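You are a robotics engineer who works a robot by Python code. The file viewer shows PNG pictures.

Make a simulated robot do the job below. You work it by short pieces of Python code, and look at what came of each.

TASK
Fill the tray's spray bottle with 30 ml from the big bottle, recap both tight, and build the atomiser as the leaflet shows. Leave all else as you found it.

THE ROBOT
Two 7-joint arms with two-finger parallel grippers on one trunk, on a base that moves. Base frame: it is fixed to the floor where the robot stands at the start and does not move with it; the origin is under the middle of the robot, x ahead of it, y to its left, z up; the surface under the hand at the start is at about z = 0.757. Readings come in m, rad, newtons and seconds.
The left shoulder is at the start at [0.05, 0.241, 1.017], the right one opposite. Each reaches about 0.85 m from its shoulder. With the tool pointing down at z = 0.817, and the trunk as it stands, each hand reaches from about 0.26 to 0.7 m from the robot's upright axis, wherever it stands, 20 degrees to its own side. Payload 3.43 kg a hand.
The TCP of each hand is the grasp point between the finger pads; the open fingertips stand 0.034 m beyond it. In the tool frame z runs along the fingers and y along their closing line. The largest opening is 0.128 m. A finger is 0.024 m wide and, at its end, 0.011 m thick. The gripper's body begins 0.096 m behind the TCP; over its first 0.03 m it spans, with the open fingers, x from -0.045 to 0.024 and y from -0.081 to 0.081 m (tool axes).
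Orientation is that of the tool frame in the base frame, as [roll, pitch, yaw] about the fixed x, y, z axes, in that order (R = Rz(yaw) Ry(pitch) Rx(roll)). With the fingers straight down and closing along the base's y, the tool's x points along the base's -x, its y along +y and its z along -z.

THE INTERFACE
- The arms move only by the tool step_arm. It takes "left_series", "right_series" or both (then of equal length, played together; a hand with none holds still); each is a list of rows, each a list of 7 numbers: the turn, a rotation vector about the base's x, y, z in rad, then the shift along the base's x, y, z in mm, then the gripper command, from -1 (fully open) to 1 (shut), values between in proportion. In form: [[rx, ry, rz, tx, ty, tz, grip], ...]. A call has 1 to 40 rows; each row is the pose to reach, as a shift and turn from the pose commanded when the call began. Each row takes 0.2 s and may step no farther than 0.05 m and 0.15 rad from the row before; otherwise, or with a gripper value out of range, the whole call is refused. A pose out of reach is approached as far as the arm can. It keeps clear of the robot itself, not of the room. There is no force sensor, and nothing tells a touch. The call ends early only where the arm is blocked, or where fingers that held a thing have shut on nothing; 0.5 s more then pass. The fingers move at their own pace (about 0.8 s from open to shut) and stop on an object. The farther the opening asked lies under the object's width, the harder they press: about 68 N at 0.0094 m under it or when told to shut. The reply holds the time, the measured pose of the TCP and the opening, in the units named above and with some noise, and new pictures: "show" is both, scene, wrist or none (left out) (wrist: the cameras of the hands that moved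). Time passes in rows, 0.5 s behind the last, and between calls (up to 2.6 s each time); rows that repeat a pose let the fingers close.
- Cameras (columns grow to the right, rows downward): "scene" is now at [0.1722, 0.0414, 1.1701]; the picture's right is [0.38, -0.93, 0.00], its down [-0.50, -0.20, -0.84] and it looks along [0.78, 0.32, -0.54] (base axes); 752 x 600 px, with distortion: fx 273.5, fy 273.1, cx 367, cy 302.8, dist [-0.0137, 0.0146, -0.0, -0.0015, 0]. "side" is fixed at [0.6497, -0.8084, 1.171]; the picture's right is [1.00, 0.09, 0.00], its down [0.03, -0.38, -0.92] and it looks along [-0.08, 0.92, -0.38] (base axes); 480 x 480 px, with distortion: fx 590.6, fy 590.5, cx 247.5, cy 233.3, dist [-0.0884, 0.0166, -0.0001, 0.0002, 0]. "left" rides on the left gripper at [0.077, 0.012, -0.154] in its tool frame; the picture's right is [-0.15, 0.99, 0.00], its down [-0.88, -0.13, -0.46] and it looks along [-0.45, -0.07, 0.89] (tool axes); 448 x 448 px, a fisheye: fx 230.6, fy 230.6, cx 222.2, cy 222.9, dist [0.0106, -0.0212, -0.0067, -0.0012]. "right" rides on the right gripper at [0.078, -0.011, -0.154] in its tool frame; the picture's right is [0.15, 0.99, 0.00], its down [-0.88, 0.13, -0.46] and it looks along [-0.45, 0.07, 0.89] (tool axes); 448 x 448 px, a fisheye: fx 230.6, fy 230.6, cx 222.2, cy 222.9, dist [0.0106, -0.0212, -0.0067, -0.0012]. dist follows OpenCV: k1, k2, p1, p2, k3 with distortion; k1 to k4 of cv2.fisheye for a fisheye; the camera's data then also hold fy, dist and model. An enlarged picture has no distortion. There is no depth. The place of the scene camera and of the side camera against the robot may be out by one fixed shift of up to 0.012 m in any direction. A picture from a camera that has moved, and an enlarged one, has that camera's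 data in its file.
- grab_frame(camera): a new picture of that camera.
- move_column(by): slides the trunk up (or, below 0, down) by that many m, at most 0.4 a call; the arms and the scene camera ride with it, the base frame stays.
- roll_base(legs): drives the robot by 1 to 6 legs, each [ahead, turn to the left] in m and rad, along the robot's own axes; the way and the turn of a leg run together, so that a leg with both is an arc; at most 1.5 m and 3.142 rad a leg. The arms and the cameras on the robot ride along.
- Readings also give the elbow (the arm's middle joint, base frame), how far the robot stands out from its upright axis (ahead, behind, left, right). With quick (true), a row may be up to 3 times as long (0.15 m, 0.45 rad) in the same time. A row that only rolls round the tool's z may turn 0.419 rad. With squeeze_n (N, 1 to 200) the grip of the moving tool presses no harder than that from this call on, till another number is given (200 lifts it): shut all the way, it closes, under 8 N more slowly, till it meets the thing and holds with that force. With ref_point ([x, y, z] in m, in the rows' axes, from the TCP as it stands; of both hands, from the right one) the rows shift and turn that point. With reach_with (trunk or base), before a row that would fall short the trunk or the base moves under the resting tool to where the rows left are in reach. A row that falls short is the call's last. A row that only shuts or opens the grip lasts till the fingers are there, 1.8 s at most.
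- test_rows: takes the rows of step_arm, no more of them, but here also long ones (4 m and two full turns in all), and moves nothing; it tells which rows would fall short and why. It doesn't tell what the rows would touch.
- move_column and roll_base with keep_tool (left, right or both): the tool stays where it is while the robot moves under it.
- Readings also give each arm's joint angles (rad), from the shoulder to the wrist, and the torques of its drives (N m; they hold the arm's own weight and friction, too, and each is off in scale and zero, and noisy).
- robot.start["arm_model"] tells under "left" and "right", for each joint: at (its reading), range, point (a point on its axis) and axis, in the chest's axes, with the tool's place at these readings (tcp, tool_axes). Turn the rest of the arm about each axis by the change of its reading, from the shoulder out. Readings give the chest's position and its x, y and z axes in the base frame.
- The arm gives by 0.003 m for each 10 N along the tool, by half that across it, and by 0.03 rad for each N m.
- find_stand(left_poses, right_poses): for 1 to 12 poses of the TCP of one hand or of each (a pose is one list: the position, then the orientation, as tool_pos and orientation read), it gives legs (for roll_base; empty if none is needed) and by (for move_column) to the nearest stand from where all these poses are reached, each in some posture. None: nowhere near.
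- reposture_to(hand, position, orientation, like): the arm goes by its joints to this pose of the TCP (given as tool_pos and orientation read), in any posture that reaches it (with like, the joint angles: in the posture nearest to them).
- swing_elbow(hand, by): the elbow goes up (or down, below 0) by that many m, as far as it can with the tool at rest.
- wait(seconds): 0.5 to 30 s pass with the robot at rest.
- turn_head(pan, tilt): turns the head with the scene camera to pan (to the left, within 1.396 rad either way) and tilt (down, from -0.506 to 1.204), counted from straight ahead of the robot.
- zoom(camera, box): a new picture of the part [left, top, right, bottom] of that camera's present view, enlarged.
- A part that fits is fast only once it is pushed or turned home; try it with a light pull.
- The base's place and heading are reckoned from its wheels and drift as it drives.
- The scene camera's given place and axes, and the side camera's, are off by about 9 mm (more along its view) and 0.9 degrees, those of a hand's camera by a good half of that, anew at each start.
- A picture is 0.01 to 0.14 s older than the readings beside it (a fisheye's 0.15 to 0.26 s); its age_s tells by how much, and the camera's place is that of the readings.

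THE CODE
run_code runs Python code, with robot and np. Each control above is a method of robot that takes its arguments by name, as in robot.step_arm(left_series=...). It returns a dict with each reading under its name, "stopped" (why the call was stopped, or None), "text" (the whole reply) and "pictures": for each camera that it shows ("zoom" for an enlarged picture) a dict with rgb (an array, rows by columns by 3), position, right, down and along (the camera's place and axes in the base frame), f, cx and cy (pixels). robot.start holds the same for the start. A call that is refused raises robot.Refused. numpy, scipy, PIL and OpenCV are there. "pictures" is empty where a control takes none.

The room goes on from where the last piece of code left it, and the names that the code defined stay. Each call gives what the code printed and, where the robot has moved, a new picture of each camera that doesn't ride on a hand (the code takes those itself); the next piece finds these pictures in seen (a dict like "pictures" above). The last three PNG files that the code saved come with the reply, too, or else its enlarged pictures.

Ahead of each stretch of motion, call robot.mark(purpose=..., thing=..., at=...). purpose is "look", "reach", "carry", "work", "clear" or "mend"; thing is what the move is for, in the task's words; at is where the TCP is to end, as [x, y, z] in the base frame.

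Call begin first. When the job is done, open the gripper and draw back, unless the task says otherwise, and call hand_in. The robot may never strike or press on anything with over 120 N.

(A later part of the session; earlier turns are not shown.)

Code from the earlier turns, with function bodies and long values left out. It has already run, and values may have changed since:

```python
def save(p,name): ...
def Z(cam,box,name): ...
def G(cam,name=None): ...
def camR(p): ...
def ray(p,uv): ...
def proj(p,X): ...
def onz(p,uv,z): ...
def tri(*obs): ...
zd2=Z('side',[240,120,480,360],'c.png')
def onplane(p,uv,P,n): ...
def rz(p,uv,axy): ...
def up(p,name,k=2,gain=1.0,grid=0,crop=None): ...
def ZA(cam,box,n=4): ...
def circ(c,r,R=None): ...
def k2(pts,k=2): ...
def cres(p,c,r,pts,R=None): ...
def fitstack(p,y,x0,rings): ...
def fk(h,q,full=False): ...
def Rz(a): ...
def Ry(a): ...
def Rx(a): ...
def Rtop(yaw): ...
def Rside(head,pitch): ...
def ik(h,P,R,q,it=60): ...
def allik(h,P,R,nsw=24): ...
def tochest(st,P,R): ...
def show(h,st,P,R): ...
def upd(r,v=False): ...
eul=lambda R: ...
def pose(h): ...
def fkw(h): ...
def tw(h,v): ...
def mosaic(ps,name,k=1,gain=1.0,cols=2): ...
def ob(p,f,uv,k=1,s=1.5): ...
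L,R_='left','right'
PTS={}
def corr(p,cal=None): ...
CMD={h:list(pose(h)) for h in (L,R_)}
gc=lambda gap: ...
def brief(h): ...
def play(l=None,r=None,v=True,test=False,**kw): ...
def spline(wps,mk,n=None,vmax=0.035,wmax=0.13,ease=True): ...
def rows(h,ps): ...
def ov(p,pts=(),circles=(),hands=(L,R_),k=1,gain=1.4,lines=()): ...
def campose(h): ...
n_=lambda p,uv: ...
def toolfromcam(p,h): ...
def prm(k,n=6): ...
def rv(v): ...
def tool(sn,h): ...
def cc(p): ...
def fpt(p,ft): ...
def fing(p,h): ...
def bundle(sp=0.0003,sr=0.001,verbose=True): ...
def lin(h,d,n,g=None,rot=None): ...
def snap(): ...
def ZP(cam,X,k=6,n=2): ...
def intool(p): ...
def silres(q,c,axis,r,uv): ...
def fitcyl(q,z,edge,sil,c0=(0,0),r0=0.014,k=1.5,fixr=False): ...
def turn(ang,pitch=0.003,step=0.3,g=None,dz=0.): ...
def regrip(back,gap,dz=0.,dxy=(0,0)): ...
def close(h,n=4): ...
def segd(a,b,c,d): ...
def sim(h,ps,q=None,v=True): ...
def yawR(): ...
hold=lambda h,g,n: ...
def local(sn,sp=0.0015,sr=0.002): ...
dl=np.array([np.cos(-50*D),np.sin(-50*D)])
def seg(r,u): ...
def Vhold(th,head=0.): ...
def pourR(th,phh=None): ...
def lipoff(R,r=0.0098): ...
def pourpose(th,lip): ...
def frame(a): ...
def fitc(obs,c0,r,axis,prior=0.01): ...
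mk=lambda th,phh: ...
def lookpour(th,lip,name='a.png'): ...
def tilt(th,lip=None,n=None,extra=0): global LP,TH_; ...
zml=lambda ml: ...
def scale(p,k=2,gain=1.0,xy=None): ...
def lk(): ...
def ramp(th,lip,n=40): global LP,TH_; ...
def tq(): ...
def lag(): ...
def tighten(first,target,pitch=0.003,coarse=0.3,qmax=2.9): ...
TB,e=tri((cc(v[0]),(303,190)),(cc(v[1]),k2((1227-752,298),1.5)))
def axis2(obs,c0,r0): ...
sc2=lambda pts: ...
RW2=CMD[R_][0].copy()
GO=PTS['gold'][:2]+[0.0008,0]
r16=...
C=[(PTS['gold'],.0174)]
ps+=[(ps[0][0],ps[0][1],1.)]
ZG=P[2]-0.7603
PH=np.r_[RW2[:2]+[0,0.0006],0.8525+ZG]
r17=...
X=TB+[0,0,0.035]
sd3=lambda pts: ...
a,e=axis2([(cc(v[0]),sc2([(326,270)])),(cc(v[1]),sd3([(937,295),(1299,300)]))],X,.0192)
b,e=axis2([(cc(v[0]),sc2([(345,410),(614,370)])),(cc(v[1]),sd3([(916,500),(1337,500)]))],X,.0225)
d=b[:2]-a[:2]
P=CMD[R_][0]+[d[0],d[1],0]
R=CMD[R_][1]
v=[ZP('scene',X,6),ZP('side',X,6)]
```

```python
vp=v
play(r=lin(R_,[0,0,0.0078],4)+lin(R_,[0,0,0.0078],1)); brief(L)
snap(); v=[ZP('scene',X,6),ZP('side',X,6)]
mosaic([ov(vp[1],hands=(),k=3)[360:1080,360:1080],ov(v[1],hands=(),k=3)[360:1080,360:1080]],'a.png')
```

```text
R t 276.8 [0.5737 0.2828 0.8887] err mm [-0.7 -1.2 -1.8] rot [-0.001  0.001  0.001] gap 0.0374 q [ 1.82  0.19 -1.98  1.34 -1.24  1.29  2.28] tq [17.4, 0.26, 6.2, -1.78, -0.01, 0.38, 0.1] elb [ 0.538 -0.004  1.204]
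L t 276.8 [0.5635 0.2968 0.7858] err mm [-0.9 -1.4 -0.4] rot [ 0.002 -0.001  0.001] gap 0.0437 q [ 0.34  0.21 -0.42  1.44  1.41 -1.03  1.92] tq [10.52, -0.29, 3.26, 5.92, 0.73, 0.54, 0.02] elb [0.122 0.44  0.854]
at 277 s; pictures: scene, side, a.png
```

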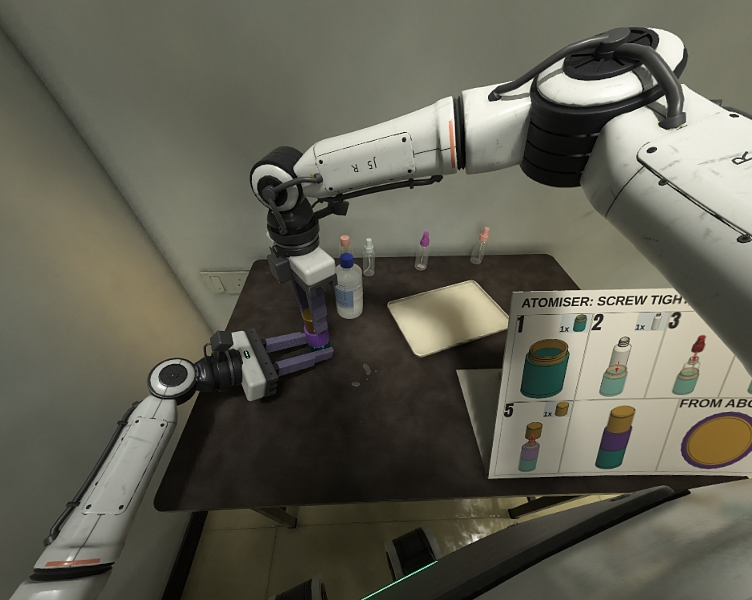

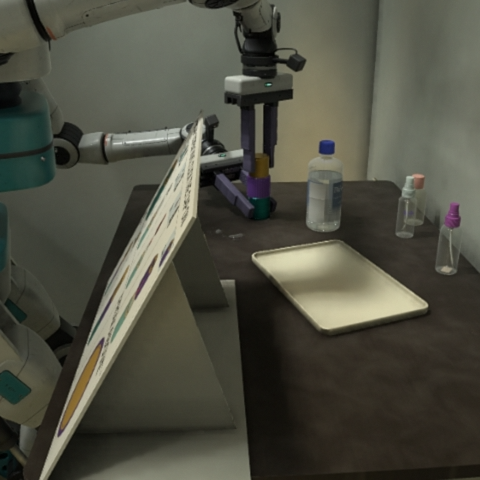

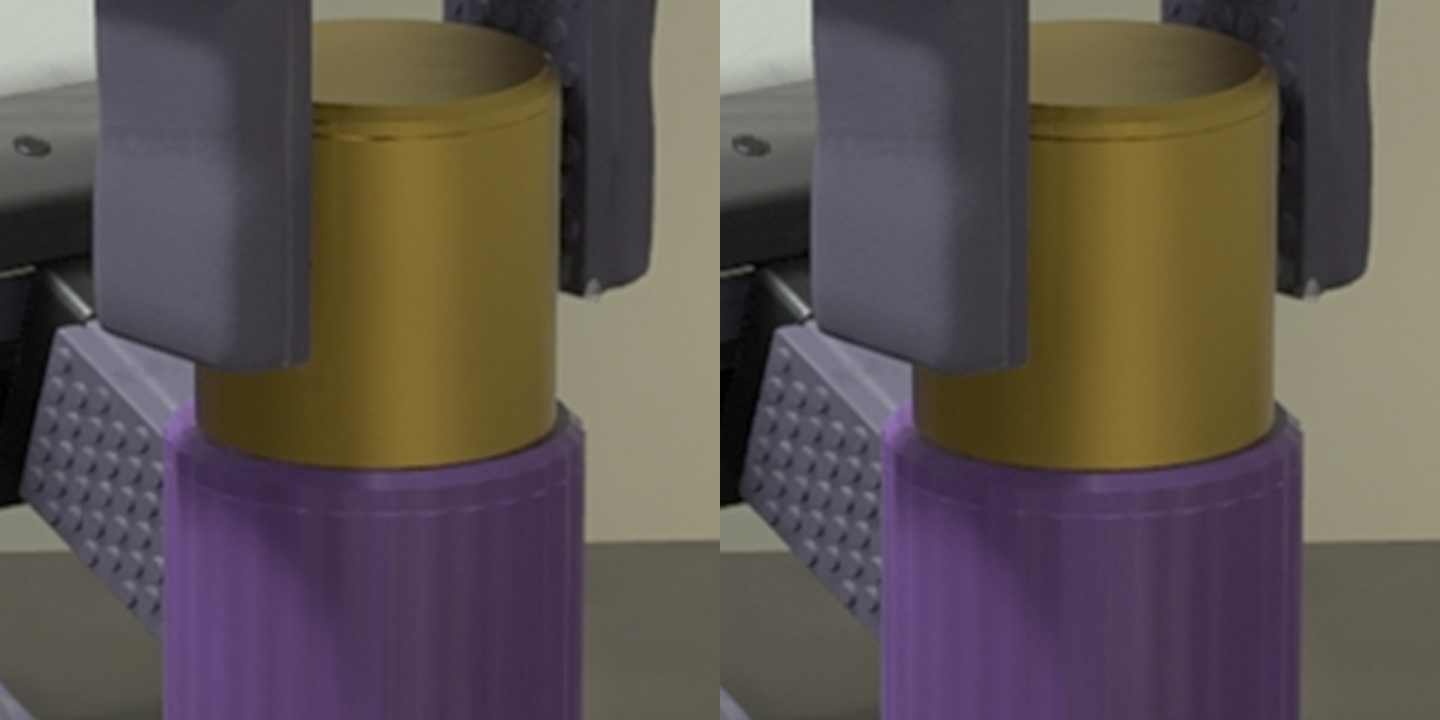

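```python
vp=v
play(r=lin(R_,[0,0,0.0014],1)*2); brief(L)
snap(); v=[ZP('scene',X,6),ZP('side',X,6)]
mosaic([ov(vp[1],hands=(),k=3)[360:1080,360:1080],ov(v[1],hands=(),k=3)[360:1080,360:1080]],'a.png')
```

```text
R t 277.3 [0.5736 0.2845 0.8887] err mm [-0.8  0.5 -3.2] rot [-0.004 -0.002  0.003] gap 0.0374 q [ 1.82  0.19 -1.98  1.34 -1.24  1.29  2.29] tq [18.34, 0.16, 7.31, -1.22, 0.03, 0.47, 0.18] elb [ 0.538 -0.004  1.204]
L t 277.3 [0.5636 0.2967 0.787 ] err mm [-0.8 -1.5  0.8] rot [ 0.001 -0.003  0.001] gap 0.0437 q [ 0.34  0.21 -0.42  1.44  1.41 -1.03  1.92] tq [9.7, 0.93, 3.02, 5.12, 0.26, 0.43, 0.01] elb [0.122 0.44  0.854]
at 277 s; pictures: scene, side, a.png
```

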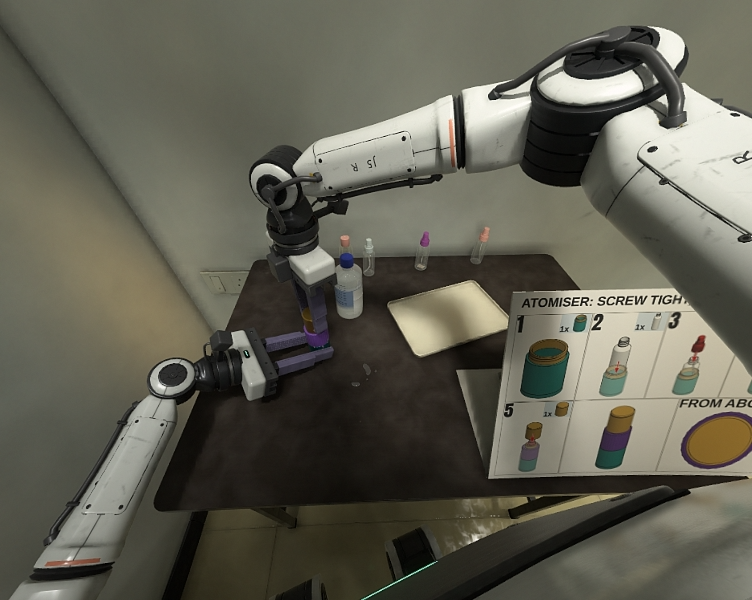

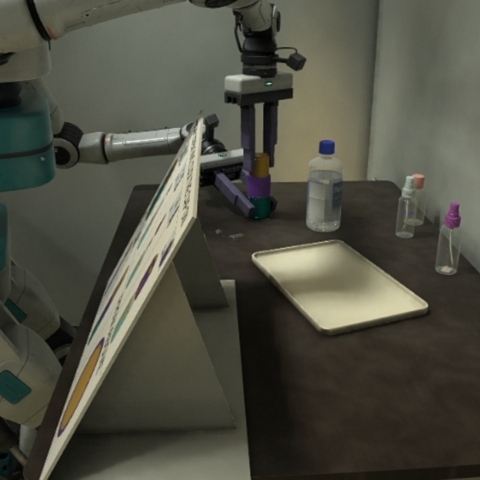

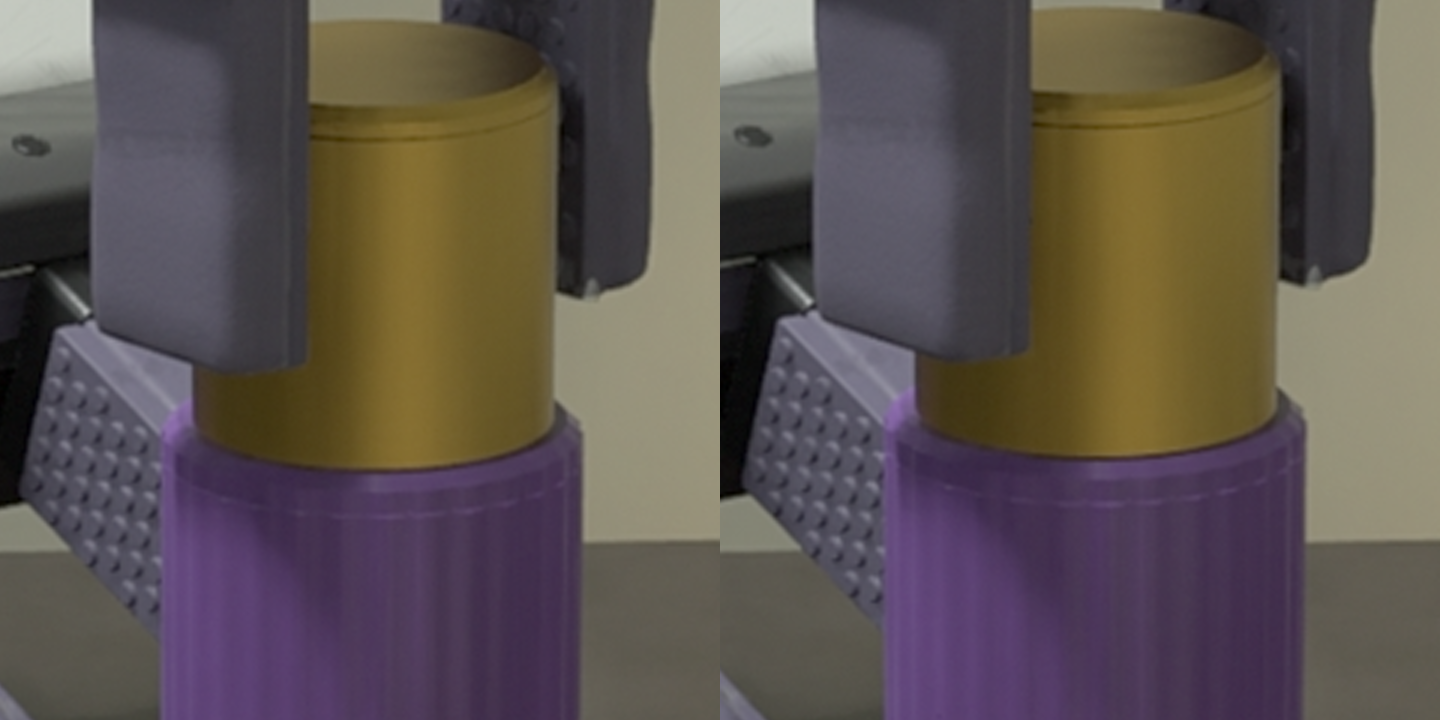

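```python
FP=np.array([0.726,-0.005]); P=CMD[R_][0]; g=gc(.075); PL=CMD[L][0]
l18=hold(L,g,4)+spline([[*PL,-50,20,g],[*(PL[:2]-0.06*dl),0.80,-50,20,g],[0.47,0.39,0.90,-40,20,-1]],Rside,vmax=0.025)
r18=hold(R_,1.,7)+spline([[*P,-225,1],[P[0]+.003,P[1]-.012,0.912,-225,1],[0.595,0.19,0.924,-220,1],[0.65,0.085,0.924,-210,1],[*FP,0.914,-200,1],[*FP,0.898,-200,1]],Rtop,vmax=0.022)+[(np.r_[FP,z],Rtop(-200),1.) for z in (0.8945,0.8915)]
sim(R_,r18); sim(L,l18); print(len(r18))
robot.mark(purpose='carry',thing="atomiser",at=[*FP,0.8915])
play(l18,r18)
snap(); X=np.r_[FP,0.815]
v=[ZP('scene',X,6),ZP('side',X,5)]
mosaic([ov(v[0],hands=()),ov(v[1],[],[([*FP,0.7603],.0225)],hands=(),k=1.5)],'a.png')
```

```text
sim [ 1.87  0.91 -2.06  1.42 -1.35  1.35  1.24] elbow [ 0.527 -0.222  1.188] leaflet clearance 0.098 err 0.0
sim [ 0.13  0.53 -0.16  2.01  1.44 -1.07  2.34] elbow [0.021 0.502 0.873] leaflet clearance 0.457 err 0.0
29
L t 284.0 [0.4704 0.3896 0.8991] err mm [ 0.4 -0.4 -0.9] rot [-0.004  0.001 -0.001] gap 0.1278 q [ 0.13  0.53 -0.16  2.01  1.44 -1.08  2.34] tq [7.58, 3.6, 3.72, 5.54, 0.58, 0.78, -0.05] elb [0.019 0.499 0.871]
R t 284.0 [ 0.7246 -0.005   0.8925] err mm [-1.4  0.   1. ] rot [-0.001 -0.006  0.   ] gap 0.0374 q [ 1.88  0.91 -2.07  1.43 -1.35  1.35  1.25] tq [13.29, -2.02, 5.01, 0.06, 0.06, 0.18, 0.27] elb [ 0.525 -0.224  1.188]
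at 284 s; pictures: scene, side, a.png
```

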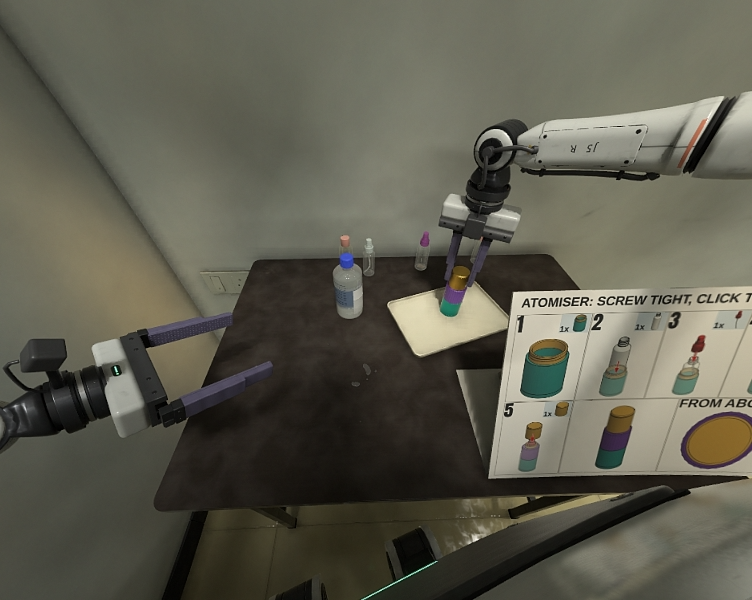

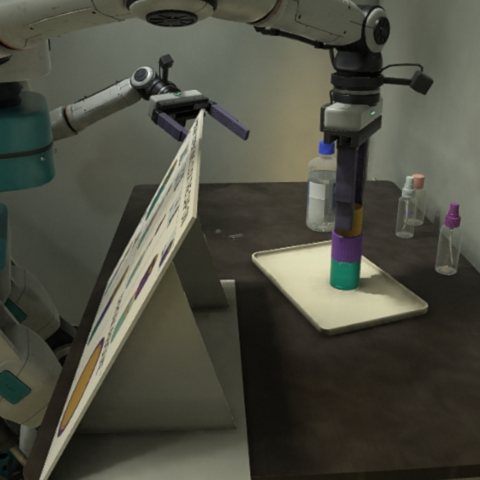

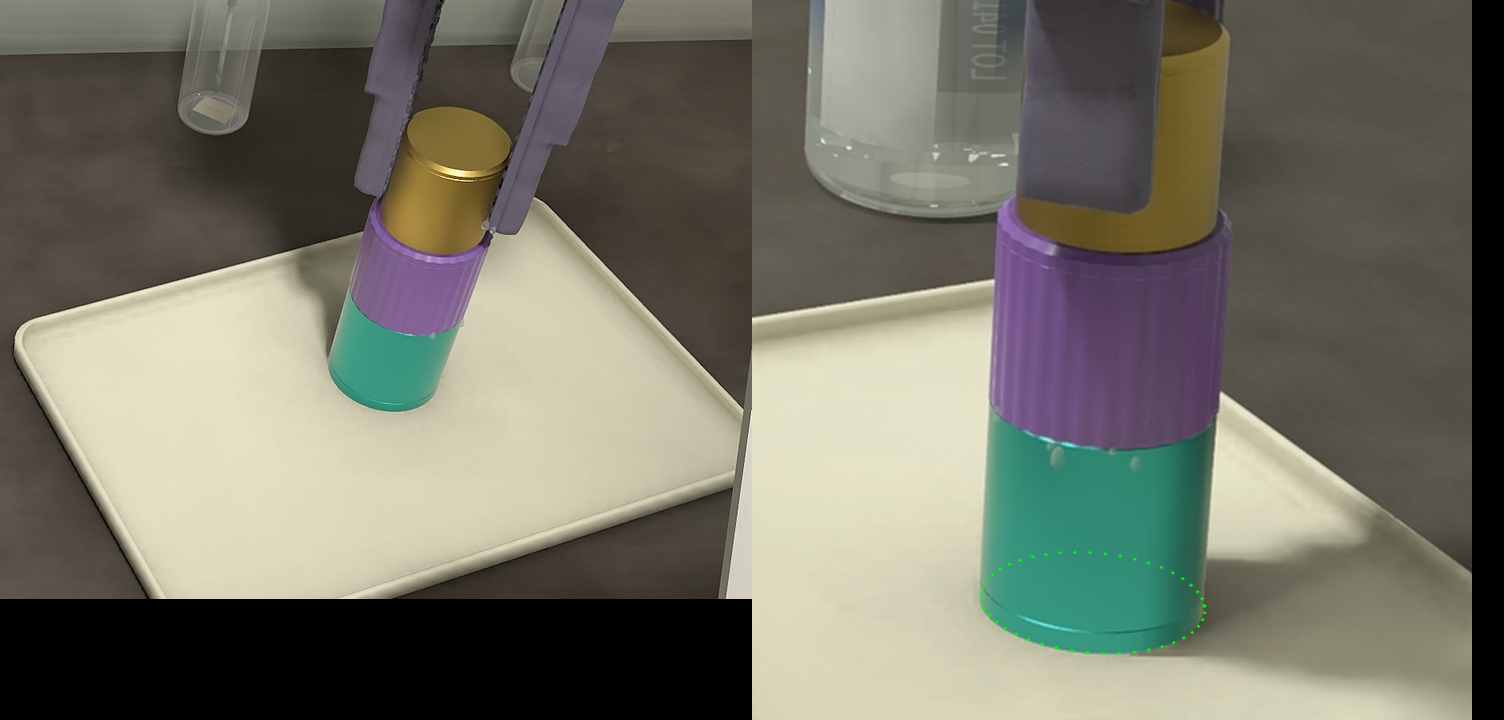

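```python
P=CMD[R_][0]; g=gc(.07)
r19=hold(R_,g,4)+spline([[*P,-200,g],[*P[:2],0.96,-200,gc(.09)],[0.66,0.06,1.09,-190,-1]],Rtop)
sim(R_,r19)
robot.mark(purpose='clear',thing="atomiser",at=[0.66,0.06,1.09])
play(r=r19)
snap()
f1=Z('side',[240,120,480,360],'a.png')
v=[ZP('side',X,5),ZP('scene',[0.62,0.15,0.79],3)]
mosaic([zd2,f1],'a.png',1.5)
mosaic([ov(v[0],hands=(),k=1.5),ov(v[1],hands=())],'b.png')
```

```text
sim [ 2.2   0.77 -1.91  1.46 -1.14  1.73  1.27] elbow [ 0.51  -0.194  1.27 ] leaflet clearance 0.099 err 0.0
R t 287.8 [0.6583 0.0593 1.0894] err mm [-1.7 -0.7 -0.6] rot [-0.006 -0.    -0.001] gap 0.128 q [ 2.19  0.77 -1.9   1.46 -1.15  1.74  1.28] tq [13.33, -2.52, 5.85, -0.89, -0.08, 0.21, 0.24] elb [ 0.508 -0.192  1.265]
at 288 s; pictures: scene, side, a.png, b.png
```

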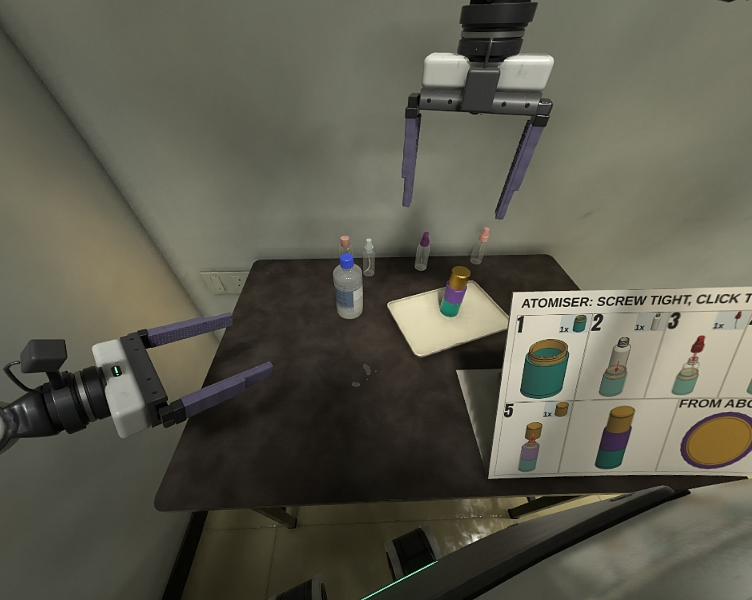

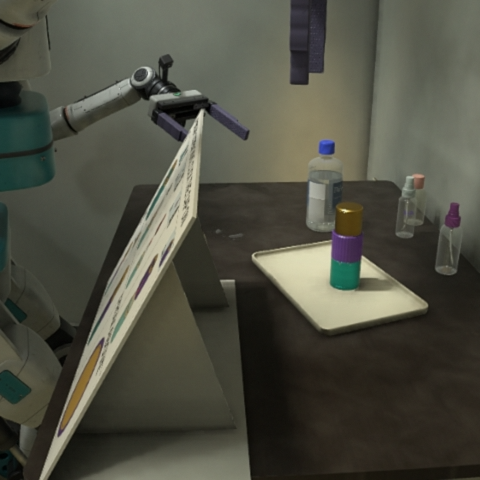

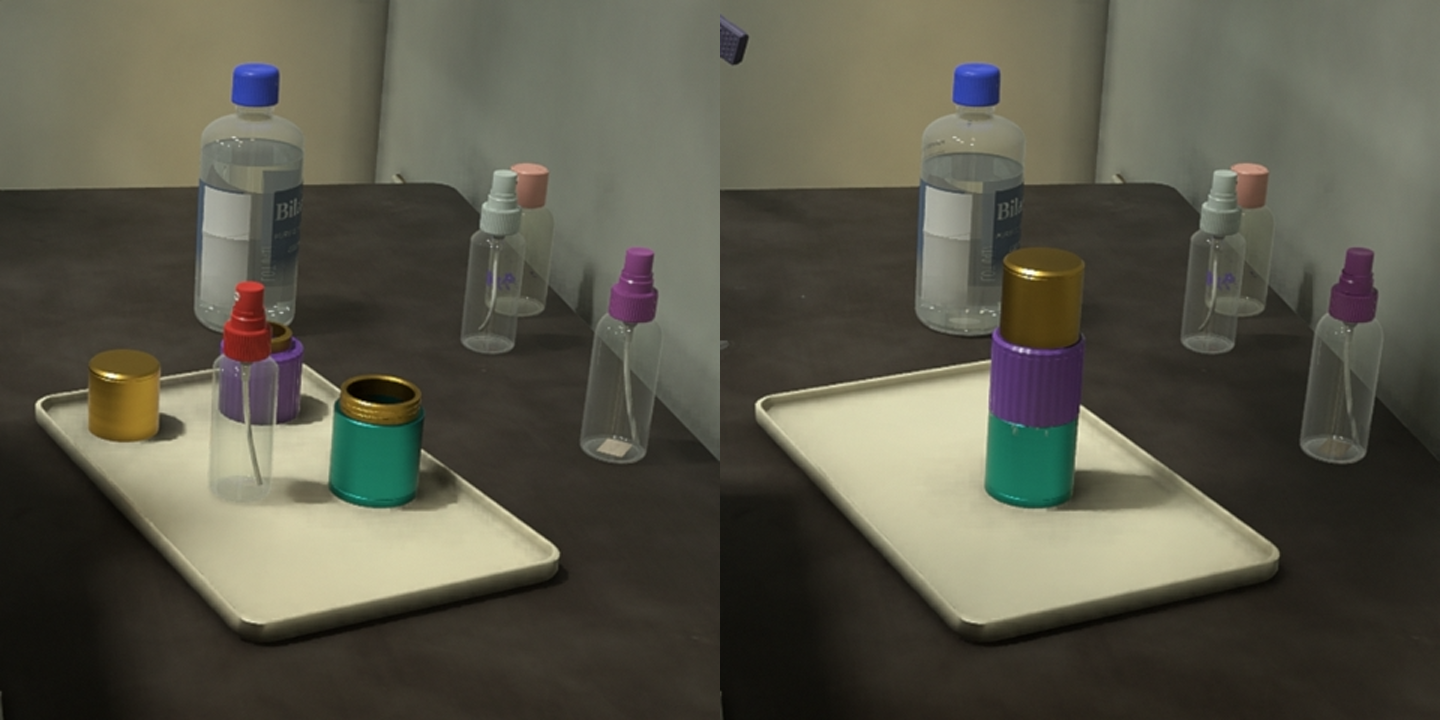

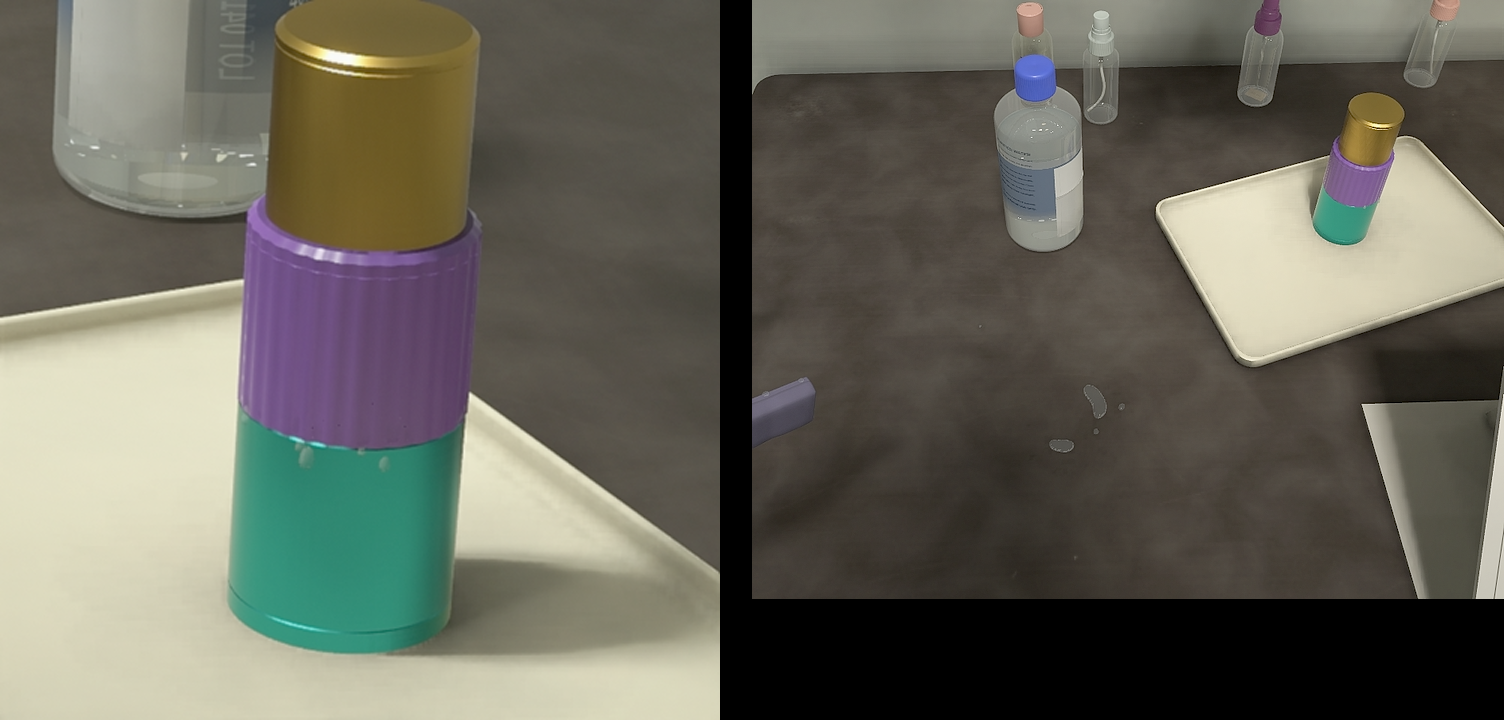

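Request:
hand_in()

```text
Handed in.
```

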